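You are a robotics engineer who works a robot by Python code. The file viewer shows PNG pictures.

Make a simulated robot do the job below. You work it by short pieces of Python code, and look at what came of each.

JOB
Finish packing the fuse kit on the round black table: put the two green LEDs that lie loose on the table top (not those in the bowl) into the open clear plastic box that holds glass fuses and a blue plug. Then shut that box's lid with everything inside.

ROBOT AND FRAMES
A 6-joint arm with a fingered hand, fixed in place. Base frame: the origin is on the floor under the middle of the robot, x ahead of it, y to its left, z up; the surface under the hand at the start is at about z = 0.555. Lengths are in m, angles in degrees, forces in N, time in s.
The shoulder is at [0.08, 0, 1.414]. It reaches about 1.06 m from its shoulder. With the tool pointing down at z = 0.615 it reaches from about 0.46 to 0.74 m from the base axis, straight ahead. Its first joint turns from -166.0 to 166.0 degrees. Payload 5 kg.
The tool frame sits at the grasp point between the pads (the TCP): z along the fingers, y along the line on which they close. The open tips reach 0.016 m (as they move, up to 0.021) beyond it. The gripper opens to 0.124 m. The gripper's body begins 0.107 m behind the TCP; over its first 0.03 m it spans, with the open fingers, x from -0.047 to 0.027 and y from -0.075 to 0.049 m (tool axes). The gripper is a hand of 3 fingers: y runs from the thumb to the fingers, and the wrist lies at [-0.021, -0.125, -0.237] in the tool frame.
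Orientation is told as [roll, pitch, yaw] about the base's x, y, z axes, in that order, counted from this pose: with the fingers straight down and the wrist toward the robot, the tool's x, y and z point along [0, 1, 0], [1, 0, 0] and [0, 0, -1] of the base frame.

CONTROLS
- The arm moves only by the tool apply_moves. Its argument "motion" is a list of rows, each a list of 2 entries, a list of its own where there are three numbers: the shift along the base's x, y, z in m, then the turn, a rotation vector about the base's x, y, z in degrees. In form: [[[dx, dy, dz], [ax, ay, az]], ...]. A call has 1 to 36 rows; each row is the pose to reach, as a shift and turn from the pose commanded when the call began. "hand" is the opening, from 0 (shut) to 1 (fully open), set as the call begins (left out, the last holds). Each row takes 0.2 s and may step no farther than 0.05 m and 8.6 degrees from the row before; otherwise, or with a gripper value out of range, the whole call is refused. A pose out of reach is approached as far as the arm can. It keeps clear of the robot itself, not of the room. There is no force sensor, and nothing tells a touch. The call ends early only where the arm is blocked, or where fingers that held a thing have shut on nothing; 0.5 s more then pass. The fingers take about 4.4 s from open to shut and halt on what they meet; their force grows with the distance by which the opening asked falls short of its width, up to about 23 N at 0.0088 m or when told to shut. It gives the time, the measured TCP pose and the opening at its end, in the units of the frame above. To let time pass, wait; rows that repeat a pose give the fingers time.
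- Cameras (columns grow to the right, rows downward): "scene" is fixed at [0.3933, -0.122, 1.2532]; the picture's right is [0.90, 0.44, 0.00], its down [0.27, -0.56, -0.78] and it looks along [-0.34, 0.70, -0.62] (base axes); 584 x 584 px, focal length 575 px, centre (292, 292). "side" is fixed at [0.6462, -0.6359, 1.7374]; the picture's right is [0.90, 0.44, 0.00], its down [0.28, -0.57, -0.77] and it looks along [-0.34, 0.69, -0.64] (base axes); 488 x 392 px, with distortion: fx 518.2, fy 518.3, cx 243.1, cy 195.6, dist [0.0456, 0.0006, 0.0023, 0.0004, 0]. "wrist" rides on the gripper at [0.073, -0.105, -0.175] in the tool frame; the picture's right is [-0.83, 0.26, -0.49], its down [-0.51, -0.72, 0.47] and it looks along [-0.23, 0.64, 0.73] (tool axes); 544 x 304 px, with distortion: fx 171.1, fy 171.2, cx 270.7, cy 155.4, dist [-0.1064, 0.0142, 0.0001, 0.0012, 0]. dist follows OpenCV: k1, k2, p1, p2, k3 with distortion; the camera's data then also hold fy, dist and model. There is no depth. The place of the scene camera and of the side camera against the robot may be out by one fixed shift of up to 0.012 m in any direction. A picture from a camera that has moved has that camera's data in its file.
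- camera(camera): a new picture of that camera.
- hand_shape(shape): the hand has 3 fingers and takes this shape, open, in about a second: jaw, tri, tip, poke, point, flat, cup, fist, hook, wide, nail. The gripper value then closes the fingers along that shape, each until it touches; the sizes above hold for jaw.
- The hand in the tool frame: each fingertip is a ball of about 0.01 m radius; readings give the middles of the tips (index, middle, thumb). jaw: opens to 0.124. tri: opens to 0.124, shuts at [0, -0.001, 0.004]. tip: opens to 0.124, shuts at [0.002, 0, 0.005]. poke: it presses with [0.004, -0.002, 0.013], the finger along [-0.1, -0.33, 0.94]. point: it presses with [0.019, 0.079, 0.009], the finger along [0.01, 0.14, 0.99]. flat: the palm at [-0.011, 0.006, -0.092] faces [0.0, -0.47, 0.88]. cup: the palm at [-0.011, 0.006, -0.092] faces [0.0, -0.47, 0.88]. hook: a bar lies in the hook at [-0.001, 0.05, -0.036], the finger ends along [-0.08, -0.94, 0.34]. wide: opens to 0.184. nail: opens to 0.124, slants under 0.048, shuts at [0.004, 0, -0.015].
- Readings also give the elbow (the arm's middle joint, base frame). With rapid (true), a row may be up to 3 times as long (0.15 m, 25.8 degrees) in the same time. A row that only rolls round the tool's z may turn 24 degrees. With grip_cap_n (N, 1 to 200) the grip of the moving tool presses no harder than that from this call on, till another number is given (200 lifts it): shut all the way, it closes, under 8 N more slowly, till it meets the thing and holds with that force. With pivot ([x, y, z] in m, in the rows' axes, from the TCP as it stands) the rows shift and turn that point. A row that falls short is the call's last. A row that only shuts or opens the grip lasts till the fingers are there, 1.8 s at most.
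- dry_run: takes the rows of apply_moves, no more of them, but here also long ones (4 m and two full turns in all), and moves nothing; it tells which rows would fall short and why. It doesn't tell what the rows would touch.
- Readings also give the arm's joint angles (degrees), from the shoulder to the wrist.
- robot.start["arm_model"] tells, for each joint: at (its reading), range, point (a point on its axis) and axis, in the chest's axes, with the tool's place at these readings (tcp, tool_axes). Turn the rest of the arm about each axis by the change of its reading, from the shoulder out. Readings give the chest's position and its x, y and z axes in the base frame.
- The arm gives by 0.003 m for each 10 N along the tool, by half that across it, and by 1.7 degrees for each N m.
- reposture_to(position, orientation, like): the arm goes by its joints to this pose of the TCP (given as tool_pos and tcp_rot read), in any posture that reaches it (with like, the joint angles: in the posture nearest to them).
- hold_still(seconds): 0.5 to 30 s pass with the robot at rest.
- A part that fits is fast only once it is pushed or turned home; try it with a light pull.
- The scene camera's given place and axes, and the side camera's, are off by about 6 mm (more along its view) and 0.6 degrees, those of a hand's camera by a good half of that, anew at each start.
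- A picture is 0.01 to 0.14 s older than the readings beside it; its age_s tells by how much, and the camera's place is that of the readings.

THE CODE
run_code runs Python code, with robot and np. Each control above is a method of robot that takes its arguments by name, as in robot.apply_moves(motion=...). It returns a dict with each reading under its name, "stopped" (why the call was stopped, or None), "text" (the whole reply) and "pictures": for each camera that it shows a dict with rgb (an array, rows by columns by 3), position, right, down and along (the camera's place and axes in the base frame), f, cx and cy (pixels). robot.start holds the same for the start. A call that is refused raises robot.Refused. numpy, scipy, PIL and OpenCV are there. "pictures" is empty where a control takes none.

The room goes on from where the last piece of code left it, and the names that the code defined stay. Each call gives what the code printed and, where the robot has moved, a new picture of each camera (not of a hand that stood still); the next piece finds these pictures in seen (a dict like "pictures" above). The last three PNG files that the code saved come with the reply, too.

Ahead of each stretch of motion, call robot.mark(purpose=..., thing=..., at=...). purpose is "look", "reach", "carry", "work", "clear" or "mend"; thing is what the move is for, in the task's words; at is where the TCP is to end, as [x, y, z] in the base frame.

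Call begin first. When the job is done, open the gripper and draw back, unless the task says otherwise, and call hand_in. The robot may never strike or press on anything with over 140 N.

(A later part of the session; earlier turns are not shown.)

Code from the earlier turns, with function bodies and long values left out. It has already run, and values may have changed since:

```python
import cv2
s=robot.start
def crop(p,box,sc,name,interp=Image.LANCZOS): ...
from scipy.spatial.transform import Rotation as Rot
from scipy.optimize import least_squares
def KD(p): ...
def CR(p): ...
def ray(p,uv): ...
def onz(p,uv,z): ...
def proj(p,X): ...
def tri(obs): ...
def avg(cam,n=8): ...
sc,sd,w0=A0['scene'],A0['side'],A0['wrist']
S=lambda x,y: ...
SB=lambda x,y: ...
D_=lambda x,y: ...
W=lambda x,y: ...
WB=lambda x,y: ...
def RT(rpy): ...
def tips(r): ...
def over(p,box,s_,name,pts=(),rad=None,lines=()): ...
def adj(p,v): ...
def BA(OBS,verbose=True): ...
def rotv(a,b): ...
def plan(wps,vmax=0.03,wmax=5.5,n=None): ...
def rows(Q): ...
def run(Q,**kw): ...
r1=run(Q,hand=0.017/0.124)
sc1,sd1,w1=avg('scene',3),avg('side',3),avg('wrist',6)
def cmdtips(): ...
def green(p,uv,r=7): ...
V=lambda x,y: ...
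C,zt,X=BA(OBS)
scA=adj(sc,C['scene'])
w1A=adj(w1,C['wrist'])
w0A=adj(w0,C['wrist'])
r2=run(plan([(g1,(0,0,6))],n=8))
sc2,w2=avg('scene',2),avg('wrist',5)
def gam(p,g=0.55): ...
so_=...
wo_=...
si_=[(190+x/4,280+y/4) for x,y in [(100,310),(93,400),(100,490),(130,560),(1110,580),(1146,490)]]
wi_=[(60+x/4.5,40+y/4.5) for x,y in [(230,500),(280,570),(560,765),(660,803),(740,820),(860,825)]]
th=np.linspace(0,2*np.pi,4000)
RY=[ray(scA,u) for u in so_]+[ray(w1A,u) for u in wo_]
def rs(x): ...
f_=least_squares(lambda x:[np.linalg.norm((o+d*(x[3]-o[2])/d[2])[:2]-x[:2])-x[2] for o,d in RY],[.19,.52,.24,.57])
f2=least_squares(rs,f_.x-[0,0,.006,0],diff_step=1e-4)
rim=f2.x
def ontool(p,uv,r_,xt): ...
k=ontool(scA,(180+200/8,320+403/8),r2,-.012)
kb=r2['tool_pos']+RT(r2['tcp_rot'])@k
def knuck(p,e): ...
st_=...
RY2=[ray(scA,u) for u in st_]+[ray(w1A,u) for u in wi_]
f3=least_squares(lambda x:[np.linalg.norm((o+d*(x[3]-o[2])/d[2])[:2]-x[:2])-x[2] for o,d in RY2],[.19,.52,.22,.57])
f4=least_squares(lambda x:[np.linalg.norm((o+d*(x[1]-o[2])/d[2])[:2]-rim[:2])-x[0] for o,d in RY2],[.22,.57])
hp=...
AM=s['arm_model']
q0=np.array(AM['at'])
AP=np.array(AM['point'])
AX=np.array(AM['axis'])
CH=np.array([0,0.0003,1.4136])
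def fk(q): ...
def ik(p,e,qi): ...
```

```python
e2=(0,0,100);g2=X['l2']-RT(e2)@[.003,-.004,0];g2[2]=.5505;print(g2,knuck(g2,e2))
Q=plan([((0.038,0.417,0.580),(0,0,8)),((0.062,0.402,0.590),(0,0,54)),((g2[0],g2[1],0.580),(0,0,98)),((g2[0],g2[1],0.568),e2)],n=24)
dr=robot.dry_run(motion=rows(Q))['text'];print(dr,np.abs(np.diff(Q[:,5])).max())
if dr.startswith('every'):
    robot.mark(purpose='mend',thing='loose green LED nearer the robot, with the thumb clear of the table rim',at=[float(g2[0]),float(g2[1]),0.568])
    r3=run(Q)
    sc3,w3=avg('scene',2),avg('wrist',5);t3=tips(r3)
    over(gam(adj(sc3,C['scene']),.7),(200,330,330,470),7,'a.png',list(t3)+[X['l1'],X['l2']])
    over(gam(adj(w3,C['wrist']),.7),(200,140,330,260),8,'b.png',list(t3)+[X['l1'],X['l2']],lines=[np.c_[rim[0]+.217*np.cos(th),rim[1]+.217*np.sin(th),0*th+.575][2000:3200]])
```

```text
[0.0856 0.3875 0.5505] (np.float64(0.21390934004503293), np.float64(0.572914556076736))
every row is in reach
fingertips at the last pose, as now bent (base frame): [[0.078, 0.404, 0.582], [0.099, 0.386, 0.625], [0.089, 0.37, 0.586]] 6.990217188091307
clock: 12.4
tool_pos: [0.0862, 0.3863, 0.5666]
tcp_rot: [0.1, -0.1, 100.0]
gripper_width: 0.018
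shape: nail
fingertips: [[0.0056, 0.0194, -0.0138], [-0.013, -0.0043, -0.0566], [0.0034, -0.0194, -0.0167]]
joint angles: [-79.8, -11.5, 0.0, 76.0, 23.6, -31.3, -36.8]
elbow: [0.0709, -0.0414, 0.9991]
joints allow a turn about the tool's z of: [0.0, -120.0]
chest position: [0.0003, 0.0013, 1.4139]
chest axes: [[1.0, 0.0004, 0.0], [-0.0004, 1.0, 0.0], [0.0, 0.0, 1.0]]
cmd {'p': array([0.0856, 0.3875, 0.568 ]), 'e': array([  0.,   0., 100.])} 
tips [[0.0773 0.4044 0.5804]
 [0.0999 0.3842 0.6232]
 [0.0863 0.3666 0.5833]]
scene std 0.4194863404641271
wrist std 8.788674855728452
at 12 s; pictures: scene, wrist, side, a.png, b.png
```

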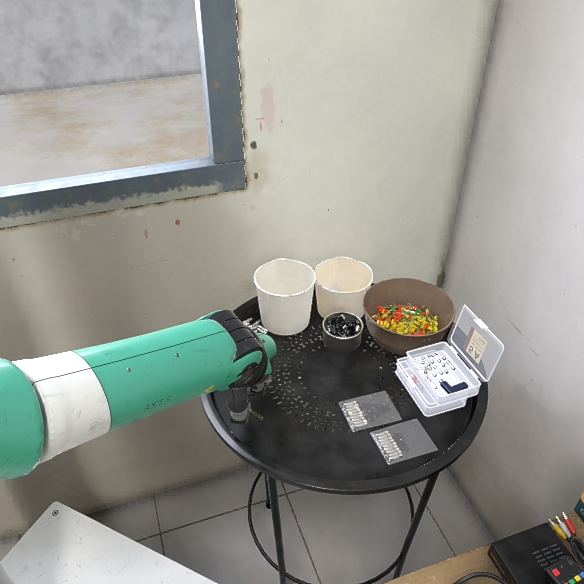

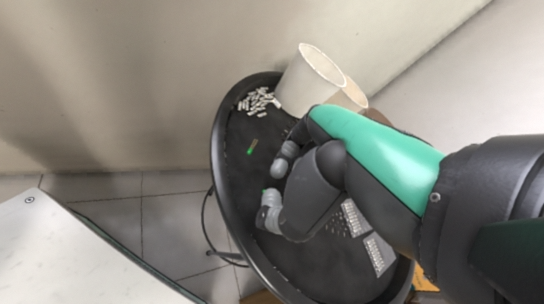

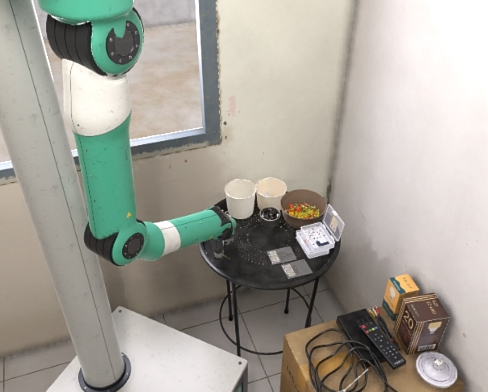

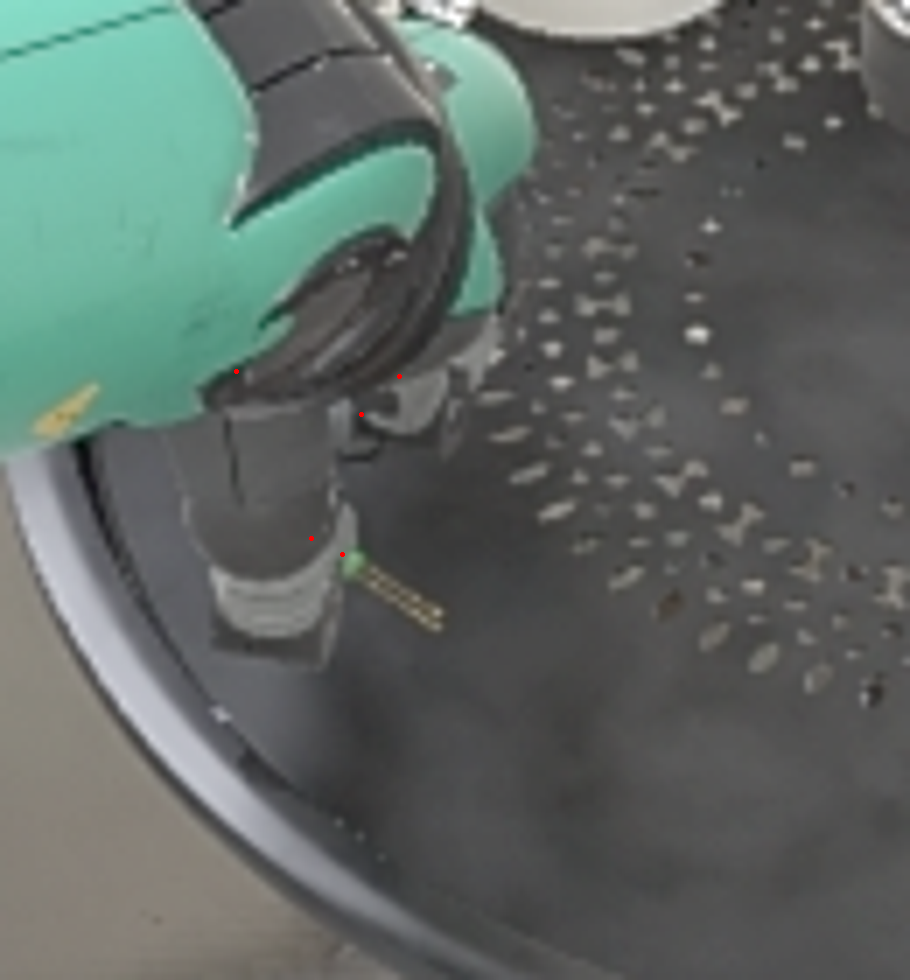

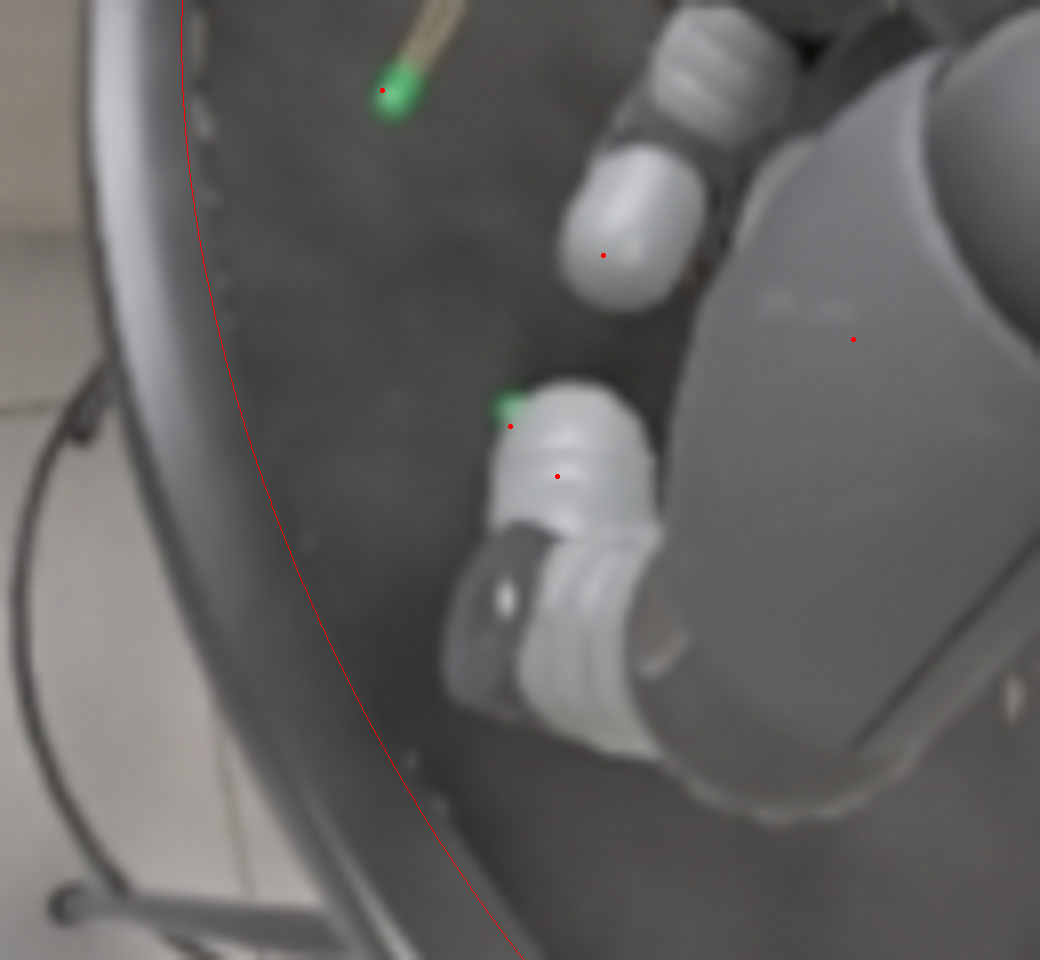

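```python
g2=np.array([0.0877,0.3870,0.5515])
robot.mark(purpose='reach',thing='loose green LED nearer the robot',at=list(g2))
r4=run(plan([(g2,e2)],n=5))
sc4,w4=avg('scene',2),avg('wrist',5);t4=tips(r4)
over(gam(adj(sc4,C['scene']),.7),(210,360,300,450),10,'a.png',list(t4)+[X['l1'],X['l2']])
over(gam(adj(w4,C['wrist']),.7),(230,130,320,240),9,'b.png',list(t4)+[X['l1'],X['l2']])
```

```text
clock: 13.7
tool_pos: [0.0874, 0.387, 0.5504]
tcp_rot: [0.1, -0.1, 99.9]
gripper_width: 0.018
shape: nail
fingertips: [[0.0056, 0.0194, -0.0138], [-0.013, -0.0043, -0.0566], [0.0034, -0.0194, -0.0167]]
joint angles: [-79.4, -9.9, 0.0, 71.6, 26.1, -28.8, -39.9]
elbow: [0.0734, -0.031, 0.9957]
joints allow a turn about the tool's z of: [0.0, -110.0]
chest position: [0.0003, 0.0014, 1.4139]
chest axes: [[1.0, 0.0004, 0.0], [-0.0004, 1.0, -0.0001], [0.0, 0.0001, 1.0]]
cmd {'p': array([0.0877, 0.387 , 0.5515]), 'e': array([  0.,   0., 100.])} 
tips [[0.0786 0.4051 0.5642]
 [0.1011 0.3849 0.607 ]
 [0.0874 0.3673 0.5671]]
scene std 0.41901525458184774
wrist std 4.691403381992578
at 14 s; pictures: scene, wrist, side, a.png, b.png
```

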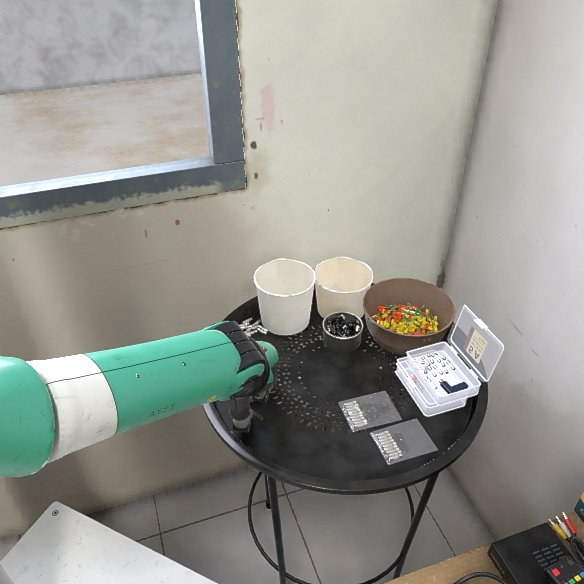

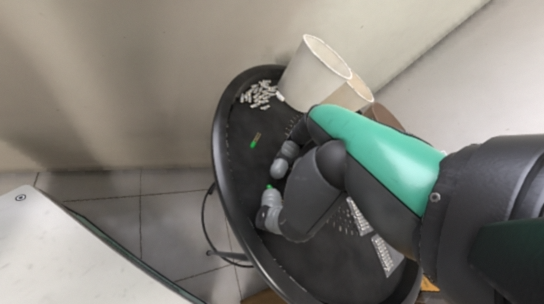

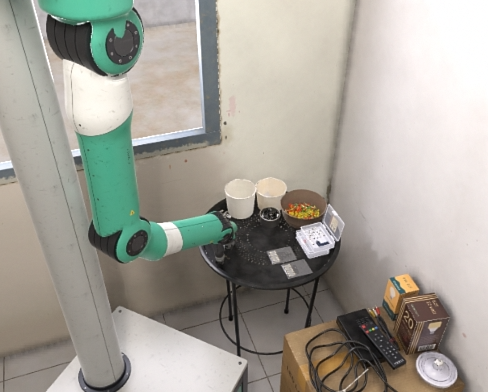

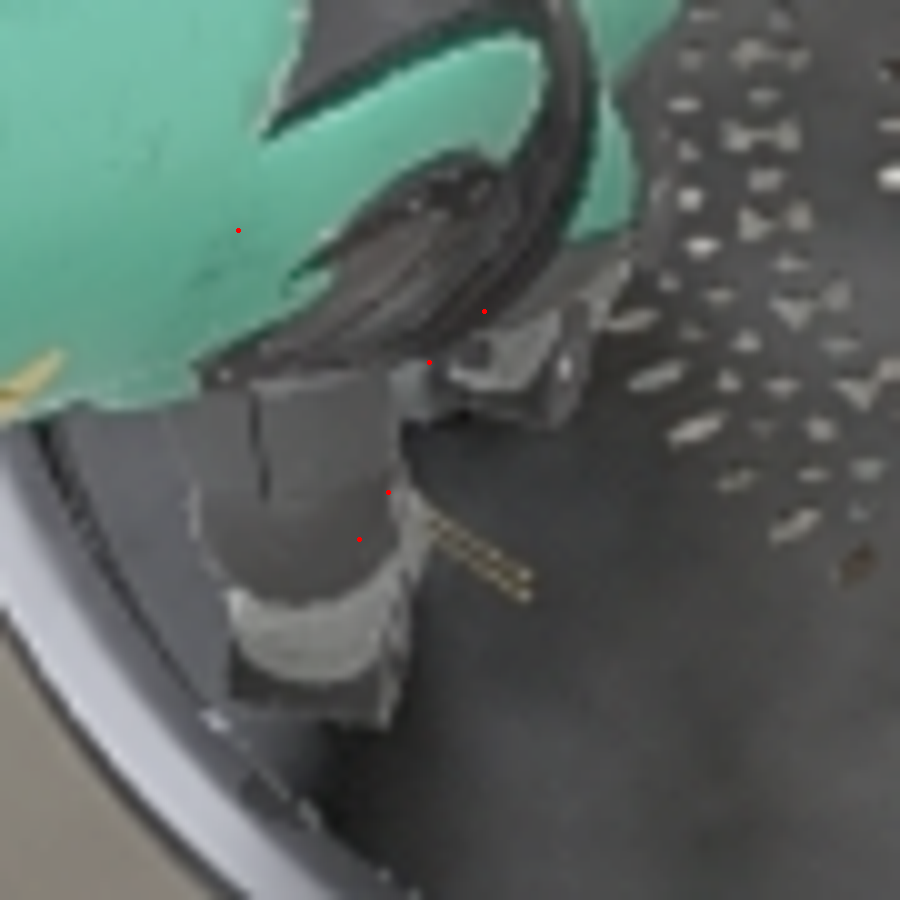

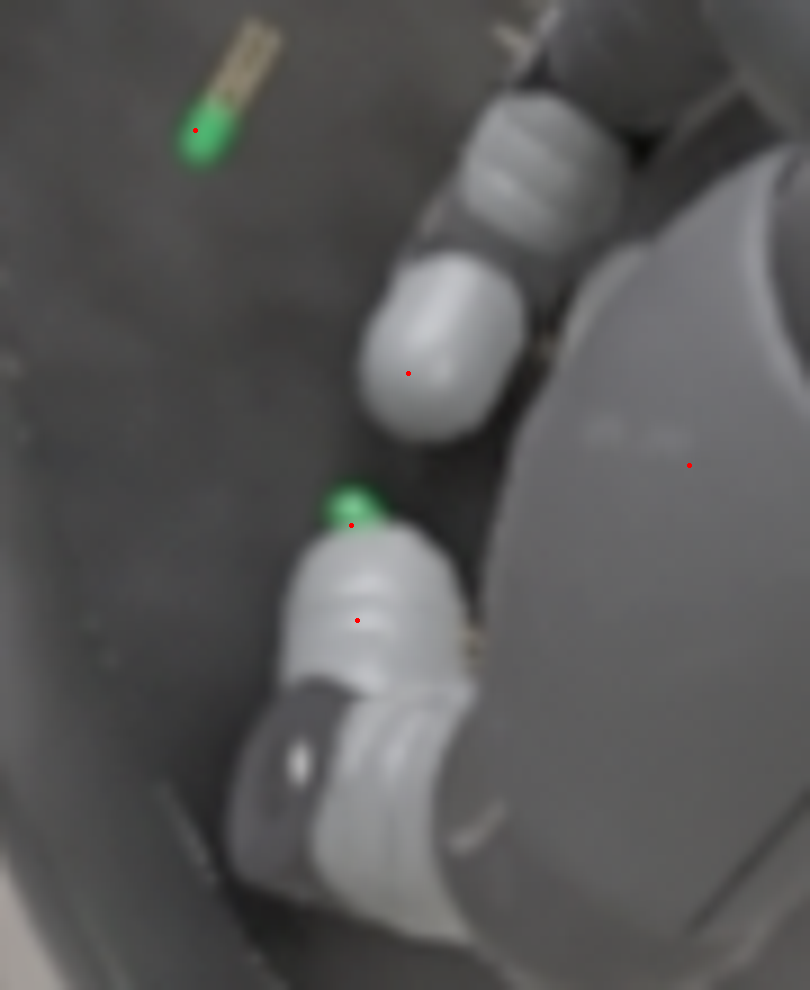

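```python
g2[2]=0.549
robot.mark(purpose='reach',thing='loose green LED nearer the robot',at=list(g2))
r5=run(plan([(g2,e2)],n=2))
```

```text
clock: 14.4
tool_pos: [0.0871, 0.3872, 0.549]
tcp_rot: [0.1, -0.2, 99.9]
gripper_width: 0.0182
shape: nail
fingertips: [[0.0048, 0.0181, -0.0148], [-0.013, -0.0043, -0.0566], [0.0034, -0.0194, -0.0167]]
joint angles: [-79.5, -9.8, 0.0, 71.3, 26.2, -28.5, -39.9]
elbow: [0.0731, -0.0295, 0.9967]
joints allow a turn about the tool's z of: [0.0, -100.0]
chest position: [0.0003, 0.0013, 1.4139]
chest axes: [[1.0, 0.0004, 0.0], [-0.0004, 1.0, 0.0], [0.0, 0.0, 1.0]]
cmd {'p': array([0.0877, 0.387 , 0.549 ]), 'e': array([  0.,   0., 100.])} 
tips [[0.0793 0.4042 0.5639]
 [0.1008 0.385  0.6056]
 [0.0871 0.3675 0.5656]]
at 14 s; pictures: scene, wrist, side
```

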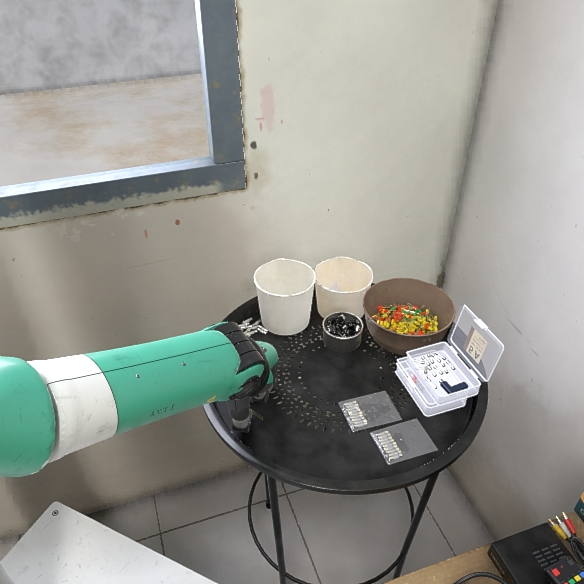

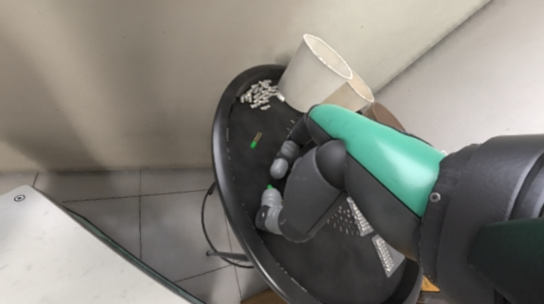

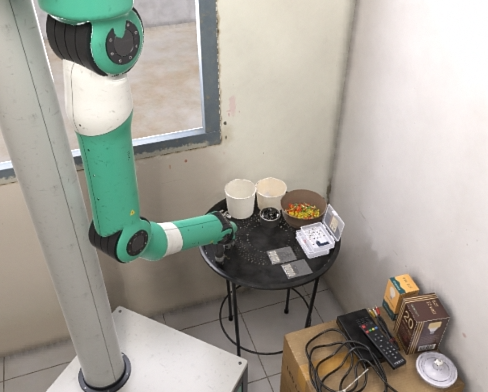

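```python
w5=avg('wrist',5);sc5=avg('scene',2)
def shift(a,b,box):
    x0,y0,x1,y1=box;A=cv2.cvtColor(a['rgb'],cv2.COLOR_RGB2GRAY).astype(np.float32);B=cv2.cvtColor(b['rgb'],cv2.COLOR_RGB2GRAY).astype(np.float32)
    M=np.array([[1,0,x0],[0,1,y0]],np.float32)
    try: cc,M=cv2.findTransformECC(A[y0:y1,x0:x1].copy(),B,M,cv2.MOTION_TRANSLATION,(3,200,1e-6),None,1)
    except Exception as e: return 'fail'
    return np.round([M[0,2]-x0,M[1,2]-y0,cc],2)
for n,a,b in[('1-3',w1,w3),('3-4',w3,w4),('4-5',w4,w5)]:
    print(n,'index',shift(a,b,(269,156,290,181)),'thumb',shift(a,b,(260,191,283,212)),'fuses',shift(a,b,(236,80,280,114)))
print(shift(sc4,sc5,(200,320,280,400)))
over(gam(w5,.6),(250,150,300,215),14,'b.png')
```

```text
wrist std 4.265319935328034
scene std 0.4185764214674423
1-3 index [ 0.19 -0.72  0.9 ] thumb [-1.03  0.81  0.81] fuses fail
3-4 index [ 0.08 -0.04  1.  ] thumb [0.19 0.06 0.99] fuses [ 2.77 -7.28  0.94]
4-5 index [0.05 0.03 1.  ] thumb [ 0.02 -0.01  1.  ] fuses [0.27 0.01 0.98]
[-0.21  0.32  0.98]
at 14 s; pictures: b.png
```

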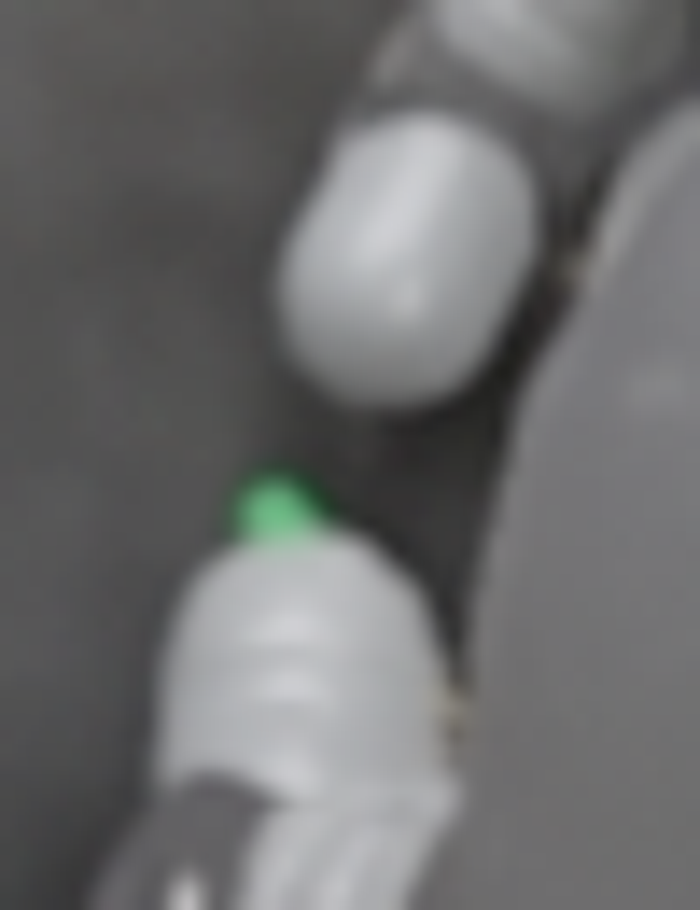

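```python
robot.mark(purpose='reach',thing='loose green LED nearer the robot',at=list(g2))
r6=run([np.r_[g2,e2]],hand=0,grip_cap_n=5)
w6=avg('wrist',4);sc6=avg('scene',2)
over(gam(w6,.6),(245,150,305,215),14,'b.png');over(gam(sc6,.7),(210,360,300,450),10,'a.png')
```

```text
clock: 15.7
tool_pos: [0.0868, 0.3867, 0.5488]
tcp_rot: [0.1, -0.2, 99.9]
gripper_width: 0.0
shape: nail
fingertips: [[0.0059, 0.0073, -0.015], [-0.0127, -0.0045, -0.0586], [0.0029, -0.0117, -0.0172]]
joint angles: [-79.5, -9.9, 0.0, 71.3, 26.2, -28.5, -39.8]
elbow: [0.0728, -0.0322, 0.997]
joints allow a turn about the tool's z of: [0.0, -100.0]
chest position: [0.0003, 0.0013, 1.4139]
chest axes: [[1.0, 0.0004, 0.0], [-0.0004, 1.0, 0.0], [0.0, 0.0, 1.0]]
cmd {'p': array([0.0877, 0.387 , 0.549 ]), 'e': array([  0.,   0., 100.])} 
tips [[0.0798 0.3928 0.5638]
 [0.1002 0.3843 0.6074]
 [0.086  0.3746 0.566 ]]
wrist std 4.951978431696074
scene std 0.4185695799712266
at 16 s; pictures: scene, wrist, side, b.png, a.png
```

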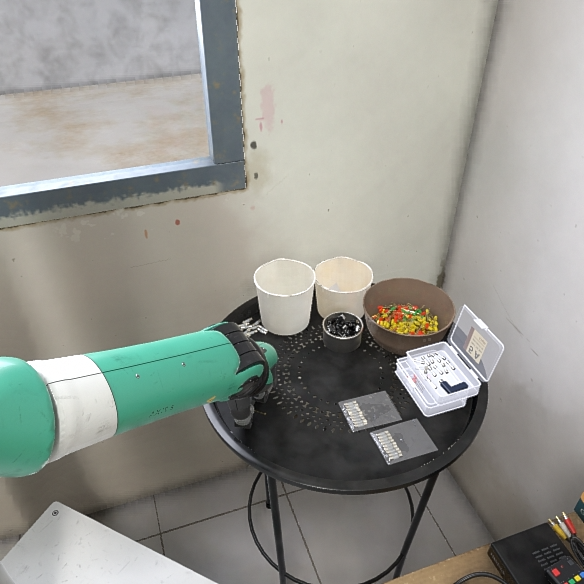

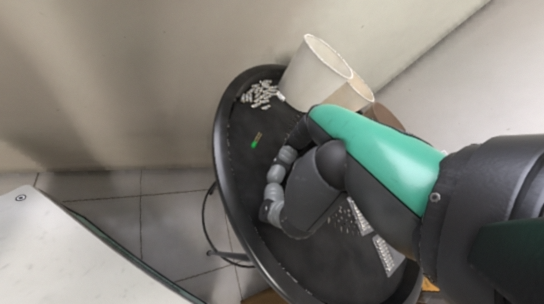

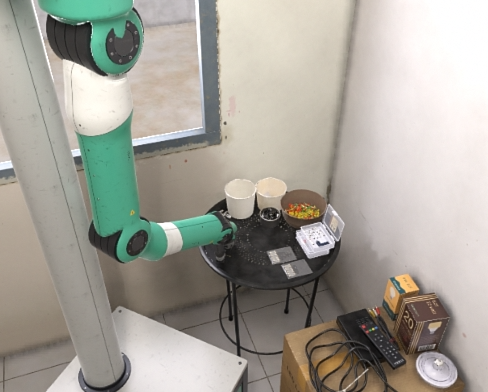

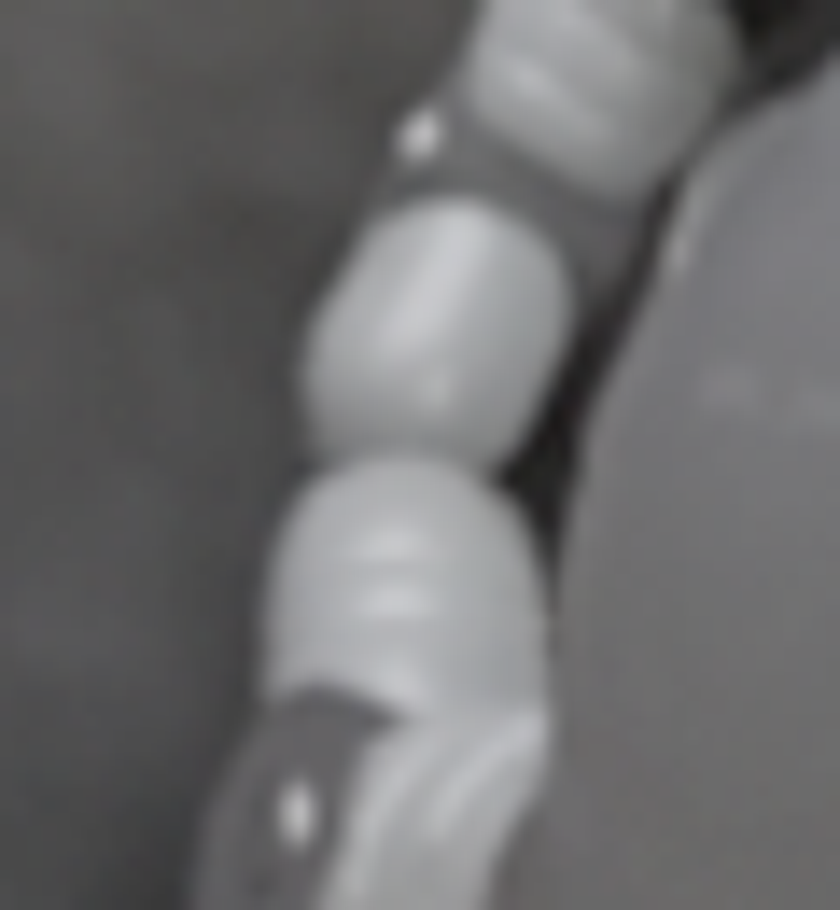

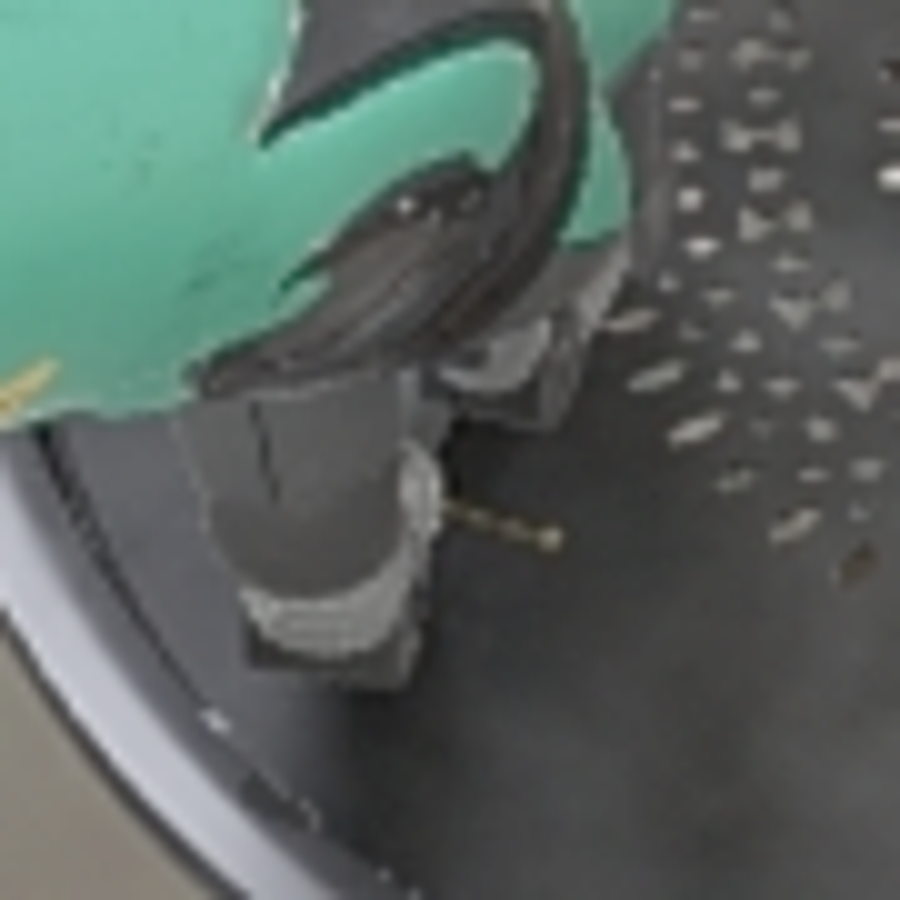

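```python
robot.mark(purpose='carry',thing='green LED, to the open fuse box',at=[0.335,0.56,0.61])
r7=run([np.r_[g2+[0,0,.008*i],e2] for i in range(1,5)])
w7=avg('wrist',4);sc7=avg('scene',2)
over(gam(w7,.6),(235,150,305,220),12,'b.png');over(gam(sc7,.7),(210,350,300,440),10,'a.png')
over(gam(sc,2.5),(385,295,515,425),9,'c.png')
```

```text
clock: 17.0
tool_pos: [0.0874, 0.3863, 0.5801]
tcp_rot: [0.1, -0.2, 99.9]
gripper_width: 0.0
shape: nail
fingertips: [[0.0061, 0.0071, -0.014], [-0.013, -0.0041, -0.0683], [0.0029, -0.0117, -0.0172]]
joint angles: [-79.3, -12.4, 0.0, 79.1, 22.7, -33.3, -35.9]
elbow: [0.0703, -0.0476, 0.999]
joints allow a turn about the tool's z of: [0.0, -160.0]
chest position: [0.0003, 0.0013, 1.4139]
chest axes: [[1.0, 0.0004, 0.0], [-0.0004, 1.0, 0.0], [0.0, 0.0, 1.0]]
cmd {'p': array([0.0877, 0.387 , 0.581 ]), 'e': array([  0.,   0., 100.])} 
tips [[0.0802 0.3922 0.5941]
 [0.1011 0.3843 0.6484]
 [0.0866 0.3742 0.5973]]
wrist std 3.732201138898053
scene std 0.41917505238631386
at 17 s; pictures: scene, wrist, side, b.png, a.png, c.png
```

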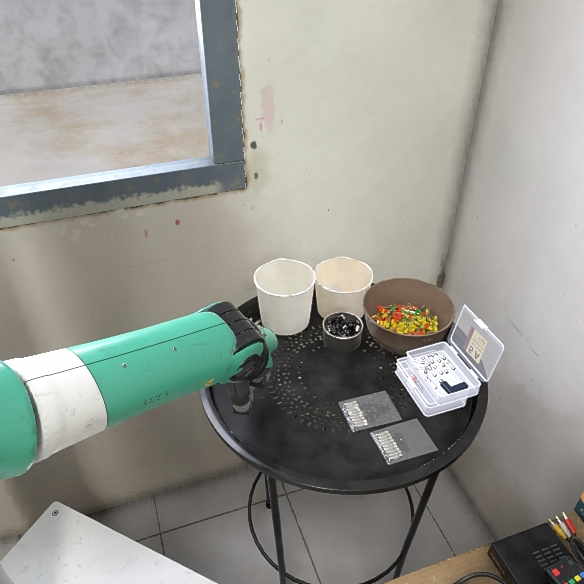

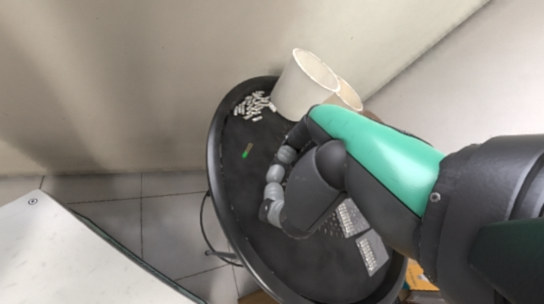

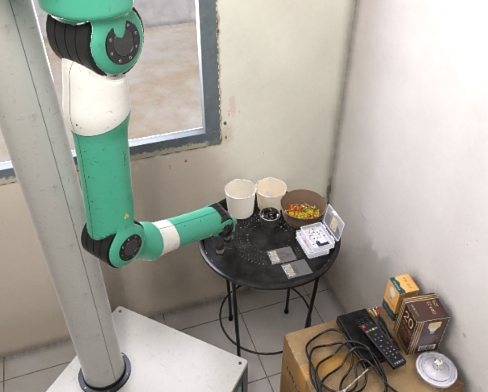

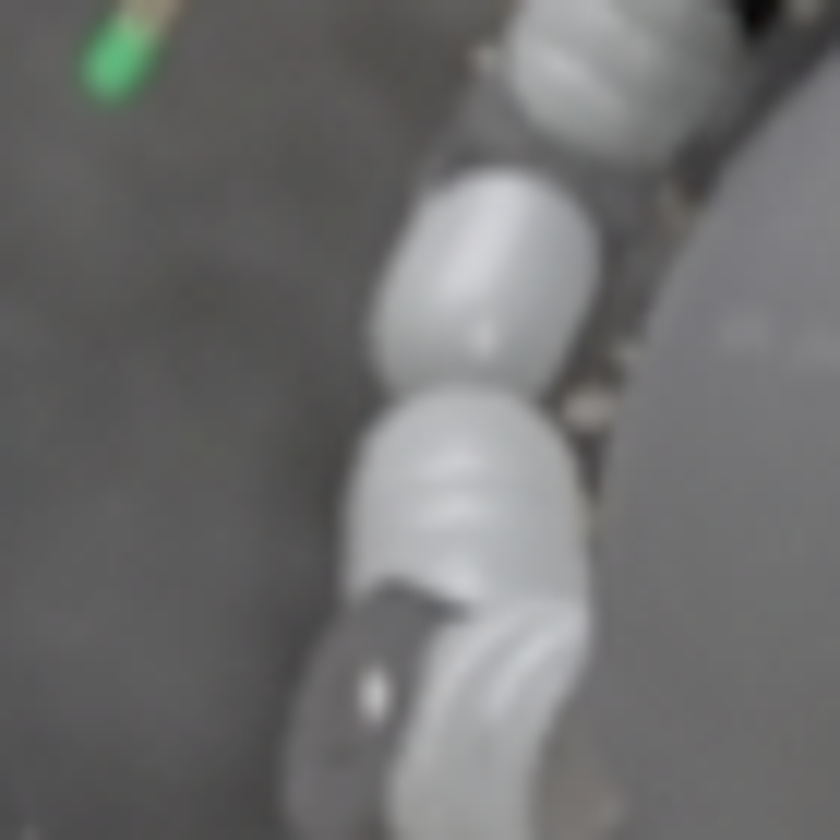

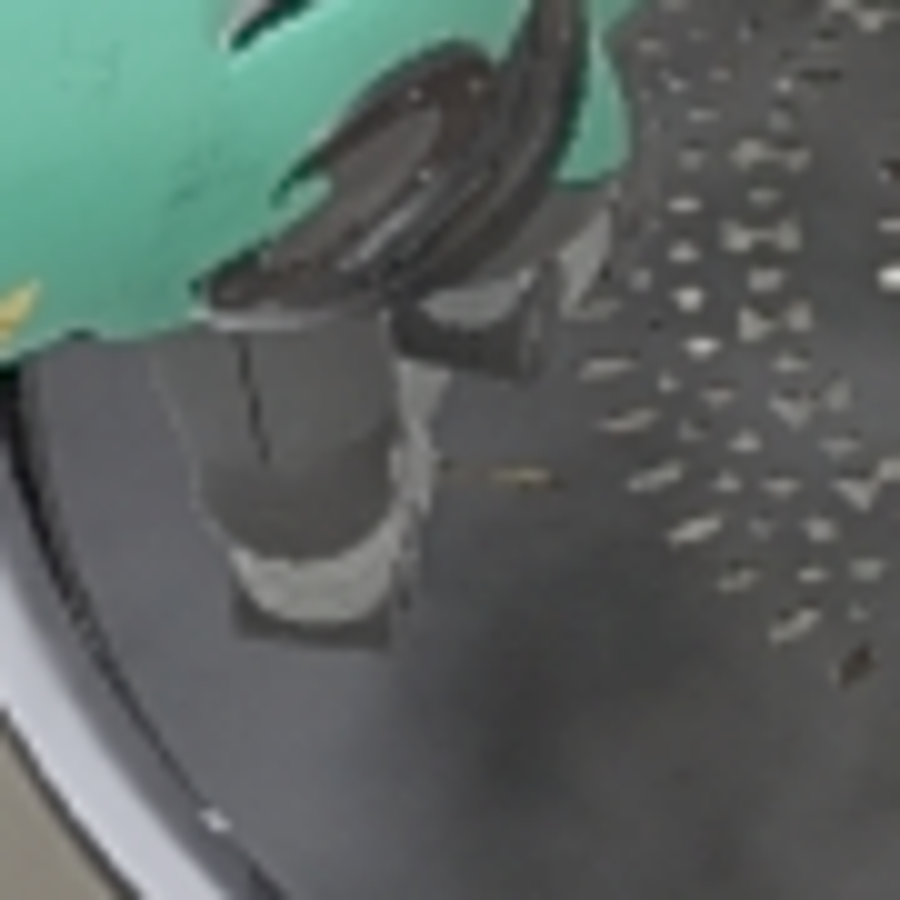

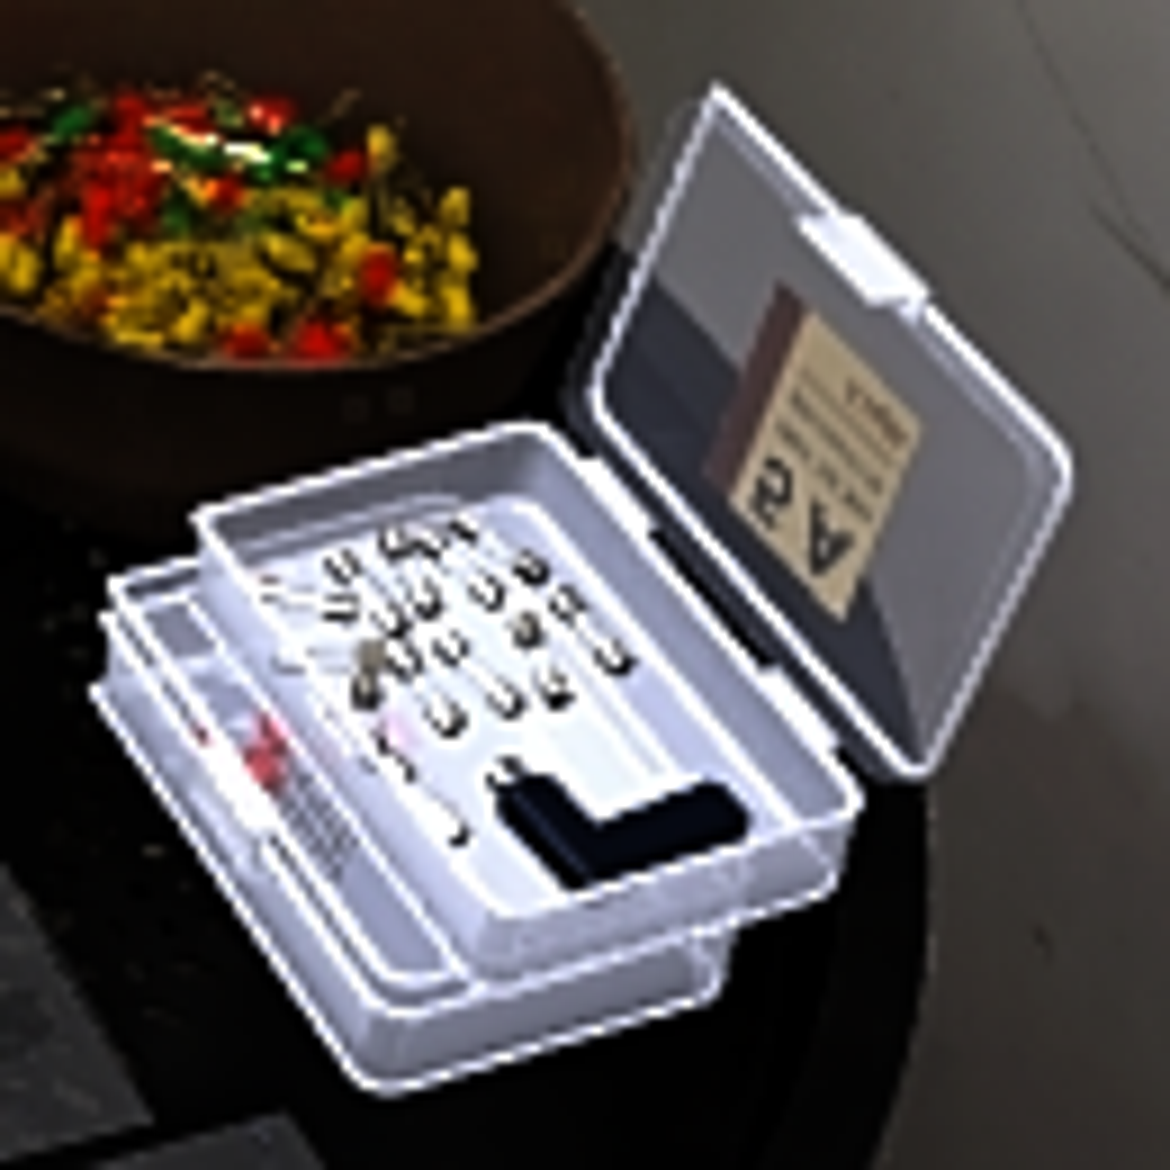

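```python
E=lambda x,y:np.array([385+x/9,295+y/9])
def BP(x):
    cx,cy,yaw,L,Wd,zr,al,gap,lu,lv,lyaw,zl,off=x
    a=np.radians(yaw);v=np.array([np.cos(a),np.sin(a),0]);u=np.array([np.sin(a),-np.cos(a),0]);z=np.array([0,0,1.]);c=np.array([cx,cy,0])
    P={}
    for n,i,j in[('FL',-1,-1),('BL',-1,1),('BR',1,1),('FR',1,-1)]:
        P['r'+n]=c+u*i*L/2+v*j*Wd/2+z*zr;P['b'+n]=c+u*i*L/2+v*j*Wd/2+z*zl
        b=np.radians(lyaw);v2=np.array([np.cos(b),np.sin(b),0]);u2=np.array([np.sin(b),-np.cos(b),0])
        P['lt'+n]=c+u*lu+v*lv+u2*i*L/2+v2*j*Wd/2+z*zl;P['lb'+n]=P['lt'+n]*[1,1,0]+z*zt
    h=c+v*(Wd/2+gap)+z*zr;A=np.radians(al);d=-v*np.cos(A)+z*np.sin(A);nn=v*np.sin(A)+z*np.cos(A)
    for n,i in[('L',-1),('R',1)]:
        P['h'+n]=h+u*i*L/2+d*gap+nn*off;P['t'+n]=h+u*i*L/2+d*(gap+Wd)+nn*off
    return P
BO=[(scA,n,E(*q)) for n,q in dict(rFL=(186,515),rBL=(540,415),rBR=(875,805),rFR=(485,930),bFR=(478,992),bBR=(845,885),ltFL=(103,582),ltFR=(375,1022),lbFL=(88,688),lbFR=(368,1102),lbBR=(725,990),hL=(585,400),tL=(715,82),tR=(1078,462),hR=(922,785)).items()]
BO+=[(w1A,n,V(*q)) for n,q in dict(tL=(262,0),tR=(545,143),hR=(440,372),rFR=(527,528),lbFL=(143,630),lbFR=(432,685),ltFL=(103,497)).items()]
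BO+=[(w0A,n,WB(*q)) for n,q in dict(rBR=(537,368),rFR=(632,560),hL=(225,345),hR=(525,355),tL=(288,163),tR=(612,157)).items()]
fb=least_squares(lambda x:np.concatenate([proj(p,BP(x)[n])-uv for p,n,uv in BO]+[[x[12]/.002]]),[.34,.555,46,.1,.07,.6,110,.003,0,-.015,46,.58,0],x_scale='jac');print(fb.x,np.abs(fb.fun).max(),fb.fun.std())
B=BP(fb.x);print({k:v for k,v in B.items() if k[0] in 'rht'})
bc=np.array([fb.x[0],fb.x[1],0]);ya=np.radians(fb.x[2]);bv=np.array([np.cos(ya),np.sin(ya),0]);bu=np.array([np.sin(ya),-np.cos(ya),0]);bz=np.array([0,0,1.])
tob=lambda P:(np.array(P)-bc)@np.array([bu,bv,bz]).T; frb=lambda u,v,z:bc+u*bu+v*bv+z*bz
print('plug',[tob(onz(scA,E(*q),.59)) for q in[(505,790),(575,880),(745,820),(720,785),(610,815)]],'fuses',[tob(onz(scA,E(*q),.586)) for q in[(445,720),(510,700),(555,690),(615,655),(530,565),(455,830),(340,570),(455,530)]])
bo=[ray(scA,S(*q)) for q in[(608,215),(640,160),(760,132),(870,160),(930,235),(900,305),(790,338),(660,300)]]+[ray(w0A,W(*q)) for q in[(235,225),(280,155),(350,140),(450,185),(503,270),(470,340)]]
fbo=least_squares(lambda x:[np.linalg.norm((o+d*(x[3]-o[2])/d[2])[:2]-x[:2])-x[2] for o,d in bo],[.24,.65,.08,.63]);print('bowl',fbo.x,fbo.fun,tob([*fbo.x[:2],fbo.x[3]]))
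for xt in(.004,.008,.012):print('index joint',ontool(w1A,(220+565/9,130+262/9),r1,xt),ontool(w1A,(220+635/9,130+172/9),r1,xt))
print('middle joints',[ontool(scA,(175+a/8,300+b/8),r1,-.026) for a,b in[(563,552),(394,487)]])
LN=[[B[k] for k in ks.split()] for ks in['rFL rBL rBR rFR rFL','hL tL tR hR hL','lbFL lbFR lbBR','ltFL ltFR ltBR','bFR bBR']]
over(gam(scA,2),(385,295,515,425),9,'c.png',lines=LN)
```

```text
[  0.3355   0.5552  45.3568   0.1039   0.0716   0.6039 100.2667   0.0044  -0.008   -0.0115  43.0397   0.582    0.0022] 8.36356870184622 1.6565578353320323
{'rFL': array([0.2734, 0.5662, 0.6039]), 'rBL': array([0.3237, 0.6172, 0.6039]), 'rBR': array([0.3977, 0.5442, 0.6039]), 'rFR': array([0.3473, 0.4932, 0.6039]), 'hL': array([0.3288, 0.6224, 0.6078]), 'tL': array([0.3378, 0.6315, 0.6783]), 'hR': array([0.4028, 0.5494, 0.6078]), 'tR': array([0.4118, 0.5585, 0.6783])}
plug [array([ 0.0159, -0.0104,  0.59  ]), array([ 0.0377, -0.0101,  0.59  ]), array([0.0356, 0.0246, 0.59  ]), array([0.0272, 0.0251, 0.59  ]), array([0.0269, 0.0035, 0.59  ])] fuses [array([-0.0051, -0.0091,  0.586 ]), array([-0.0056,  0.0042,  0.586 ]), array([-0.005,  0.013,  0.586]), array([-0.0089,  0.0276,  0.586 ]), array([-0.0337,  0.0253,  0.586 ]), array([ 0.0181, -0.0208,  0.586 ]), array([-0.0441, -0.0078,  0.586 ]), array([-0.0462,  0.0172,  0.586 ])]
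bowl [0.2485 0.6505 0.0772 0.6286] [-0.0009  0.      0.0013  0.0049  0.0017  0.0003  0.0015  0.0008 -0.0027 -0.0014 -0.0013 -0.005   0.0012 -0.0003] [-0.1289  0.0066  0.6286]
index joint [ 0.004   0.0374 -0.0167] [ 0.004   0.0453 -0.0318]
index joint [ 0.008   0.0288 -0.0262] [ 0.008   0.0362 -0.0404]
index joint [ 0.012   0.0202 -0.0357] [ 0.012   0.0272 -0.049 ]
middle joints [array([-0.026 ,  0.0371, -0.0356]), array([-0.026 ,  0.0031, -0.0408])]
at 17 s; pictures: c.png
```

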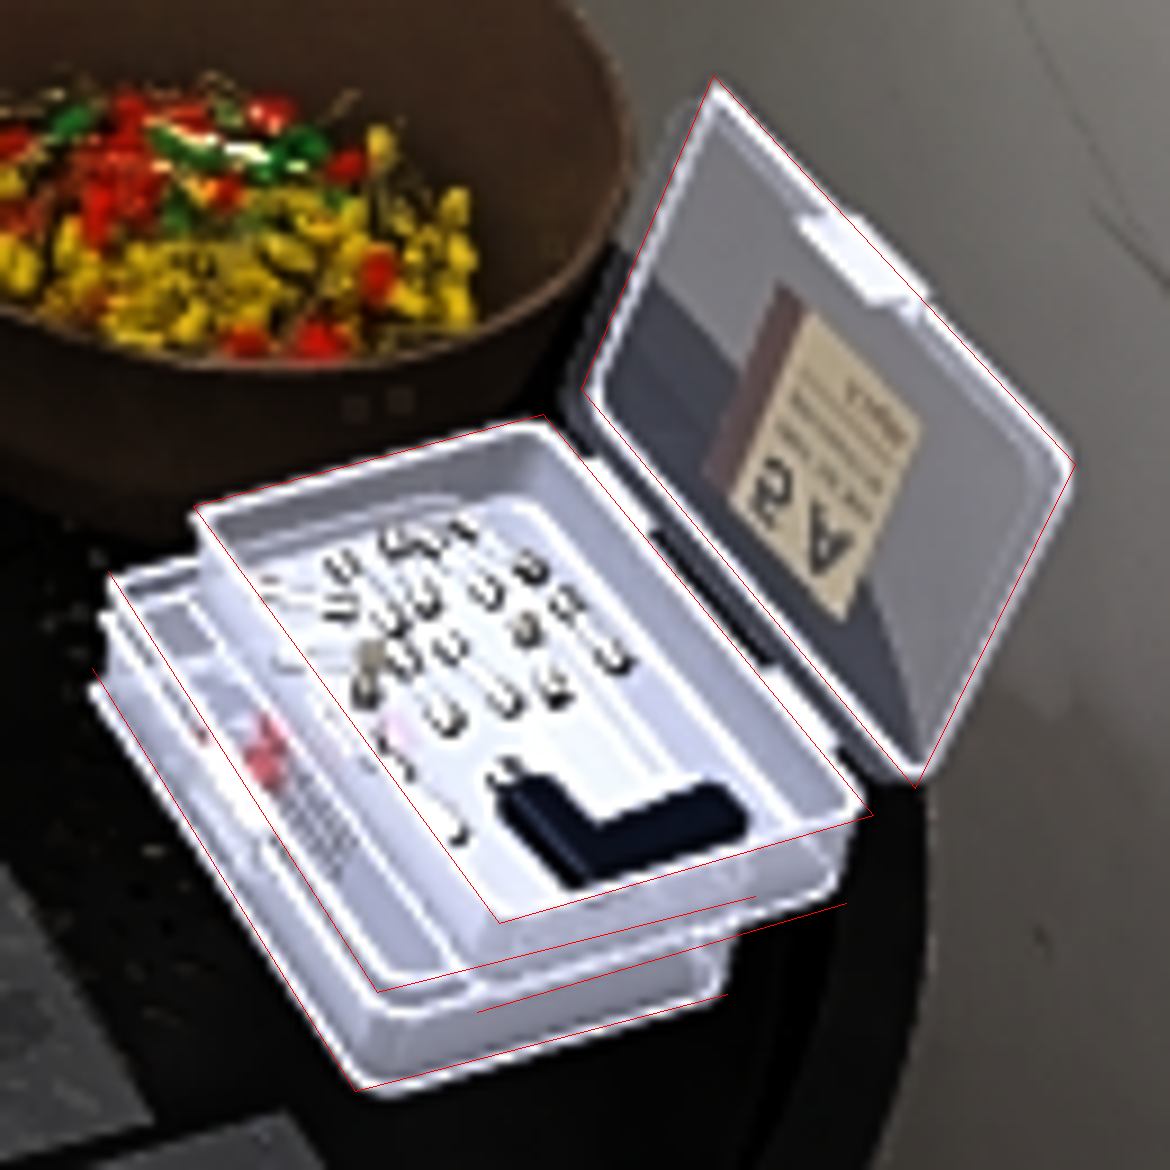

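```python
eb=(0,0,45.4);hb=frb(-.006,-.024,.613)
Q=plan([((0.125,0.41,0.615),(0,0,92)),(frb(-.012,-.11,.635),(0,0,54)),(hb,eb)],n=20)
dr=robot.dry_run(motion=rows(Q))['text'];print(dr)
if dr.startswith('every'):
    robot.mark(purpose='carry',thing='green LED, to the open fuse box',at=list(frb(-.006,-.017,.601)))
    r8=run(Q)
    w8=avg('wrist',5);sc8=avg('scene',2);sd8=avg('side',2);t8=tips(r8)
    over(adj(w8,C['wrist']),(215,100,335,230),8,'b.png',t8,lines=LN[:2]);over(adj(sc8,C['scene']),(365,280,515,430),7,'a.png',t8,lines=LN[:2])
    over(adj(sd8,C['side']),(270,180,360,270),11,'c.png',t8)
```

```text
every row is in reach
fingertips at the last pose, as now bent (base frame): [[0.314, 0.552, 0.627], [0.321, 0.53, 0.681], [0.304, 0.536, 0.63]]
clock: 21.4
tool_pos: [0.3143, 0.5426, 0.6129]
tcp_rot: [0.0, 0.3, 45.5]
gripper_width: 0.0
shape: nail
fingertips: [[0.0061, 0.0071, -0.014], [-0.013, -0.0041, -0.0683], [0.0029, -0.0117, -0.0172]]
joint angles: [-69.6, 14.1, 0.0, 54.6, -24.0, -36.9, 39.3]
elbow: [0.1294, 0.1319, 1.0224]
joints allow a turn about the tool's z of: [50.0, -70.0]
chest position: [0.0003, 0.0014, 1.4139]
chest axes: [[1.0, 0.0004, 0.0], [-0.0004, 1.0, 0.0], [0.0, 0.0, 1.0]]
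cmd {'p': array([0.3144, 0.5424, 0.613 ]), 'e': array([ 0. ,  0. , 45.4])} 
tips [[0.315  0.552  0.6269]
 [0.3209 0.5308 0.6812]
 [0.3041 0.5364 0.6302]]
wrist std 3.4472178901980906
scene std 0.4205286912804153
side std 0.4104311294189807
at 21 s; pictures: scene, wrist, side, b.png, a.png, c.png
```

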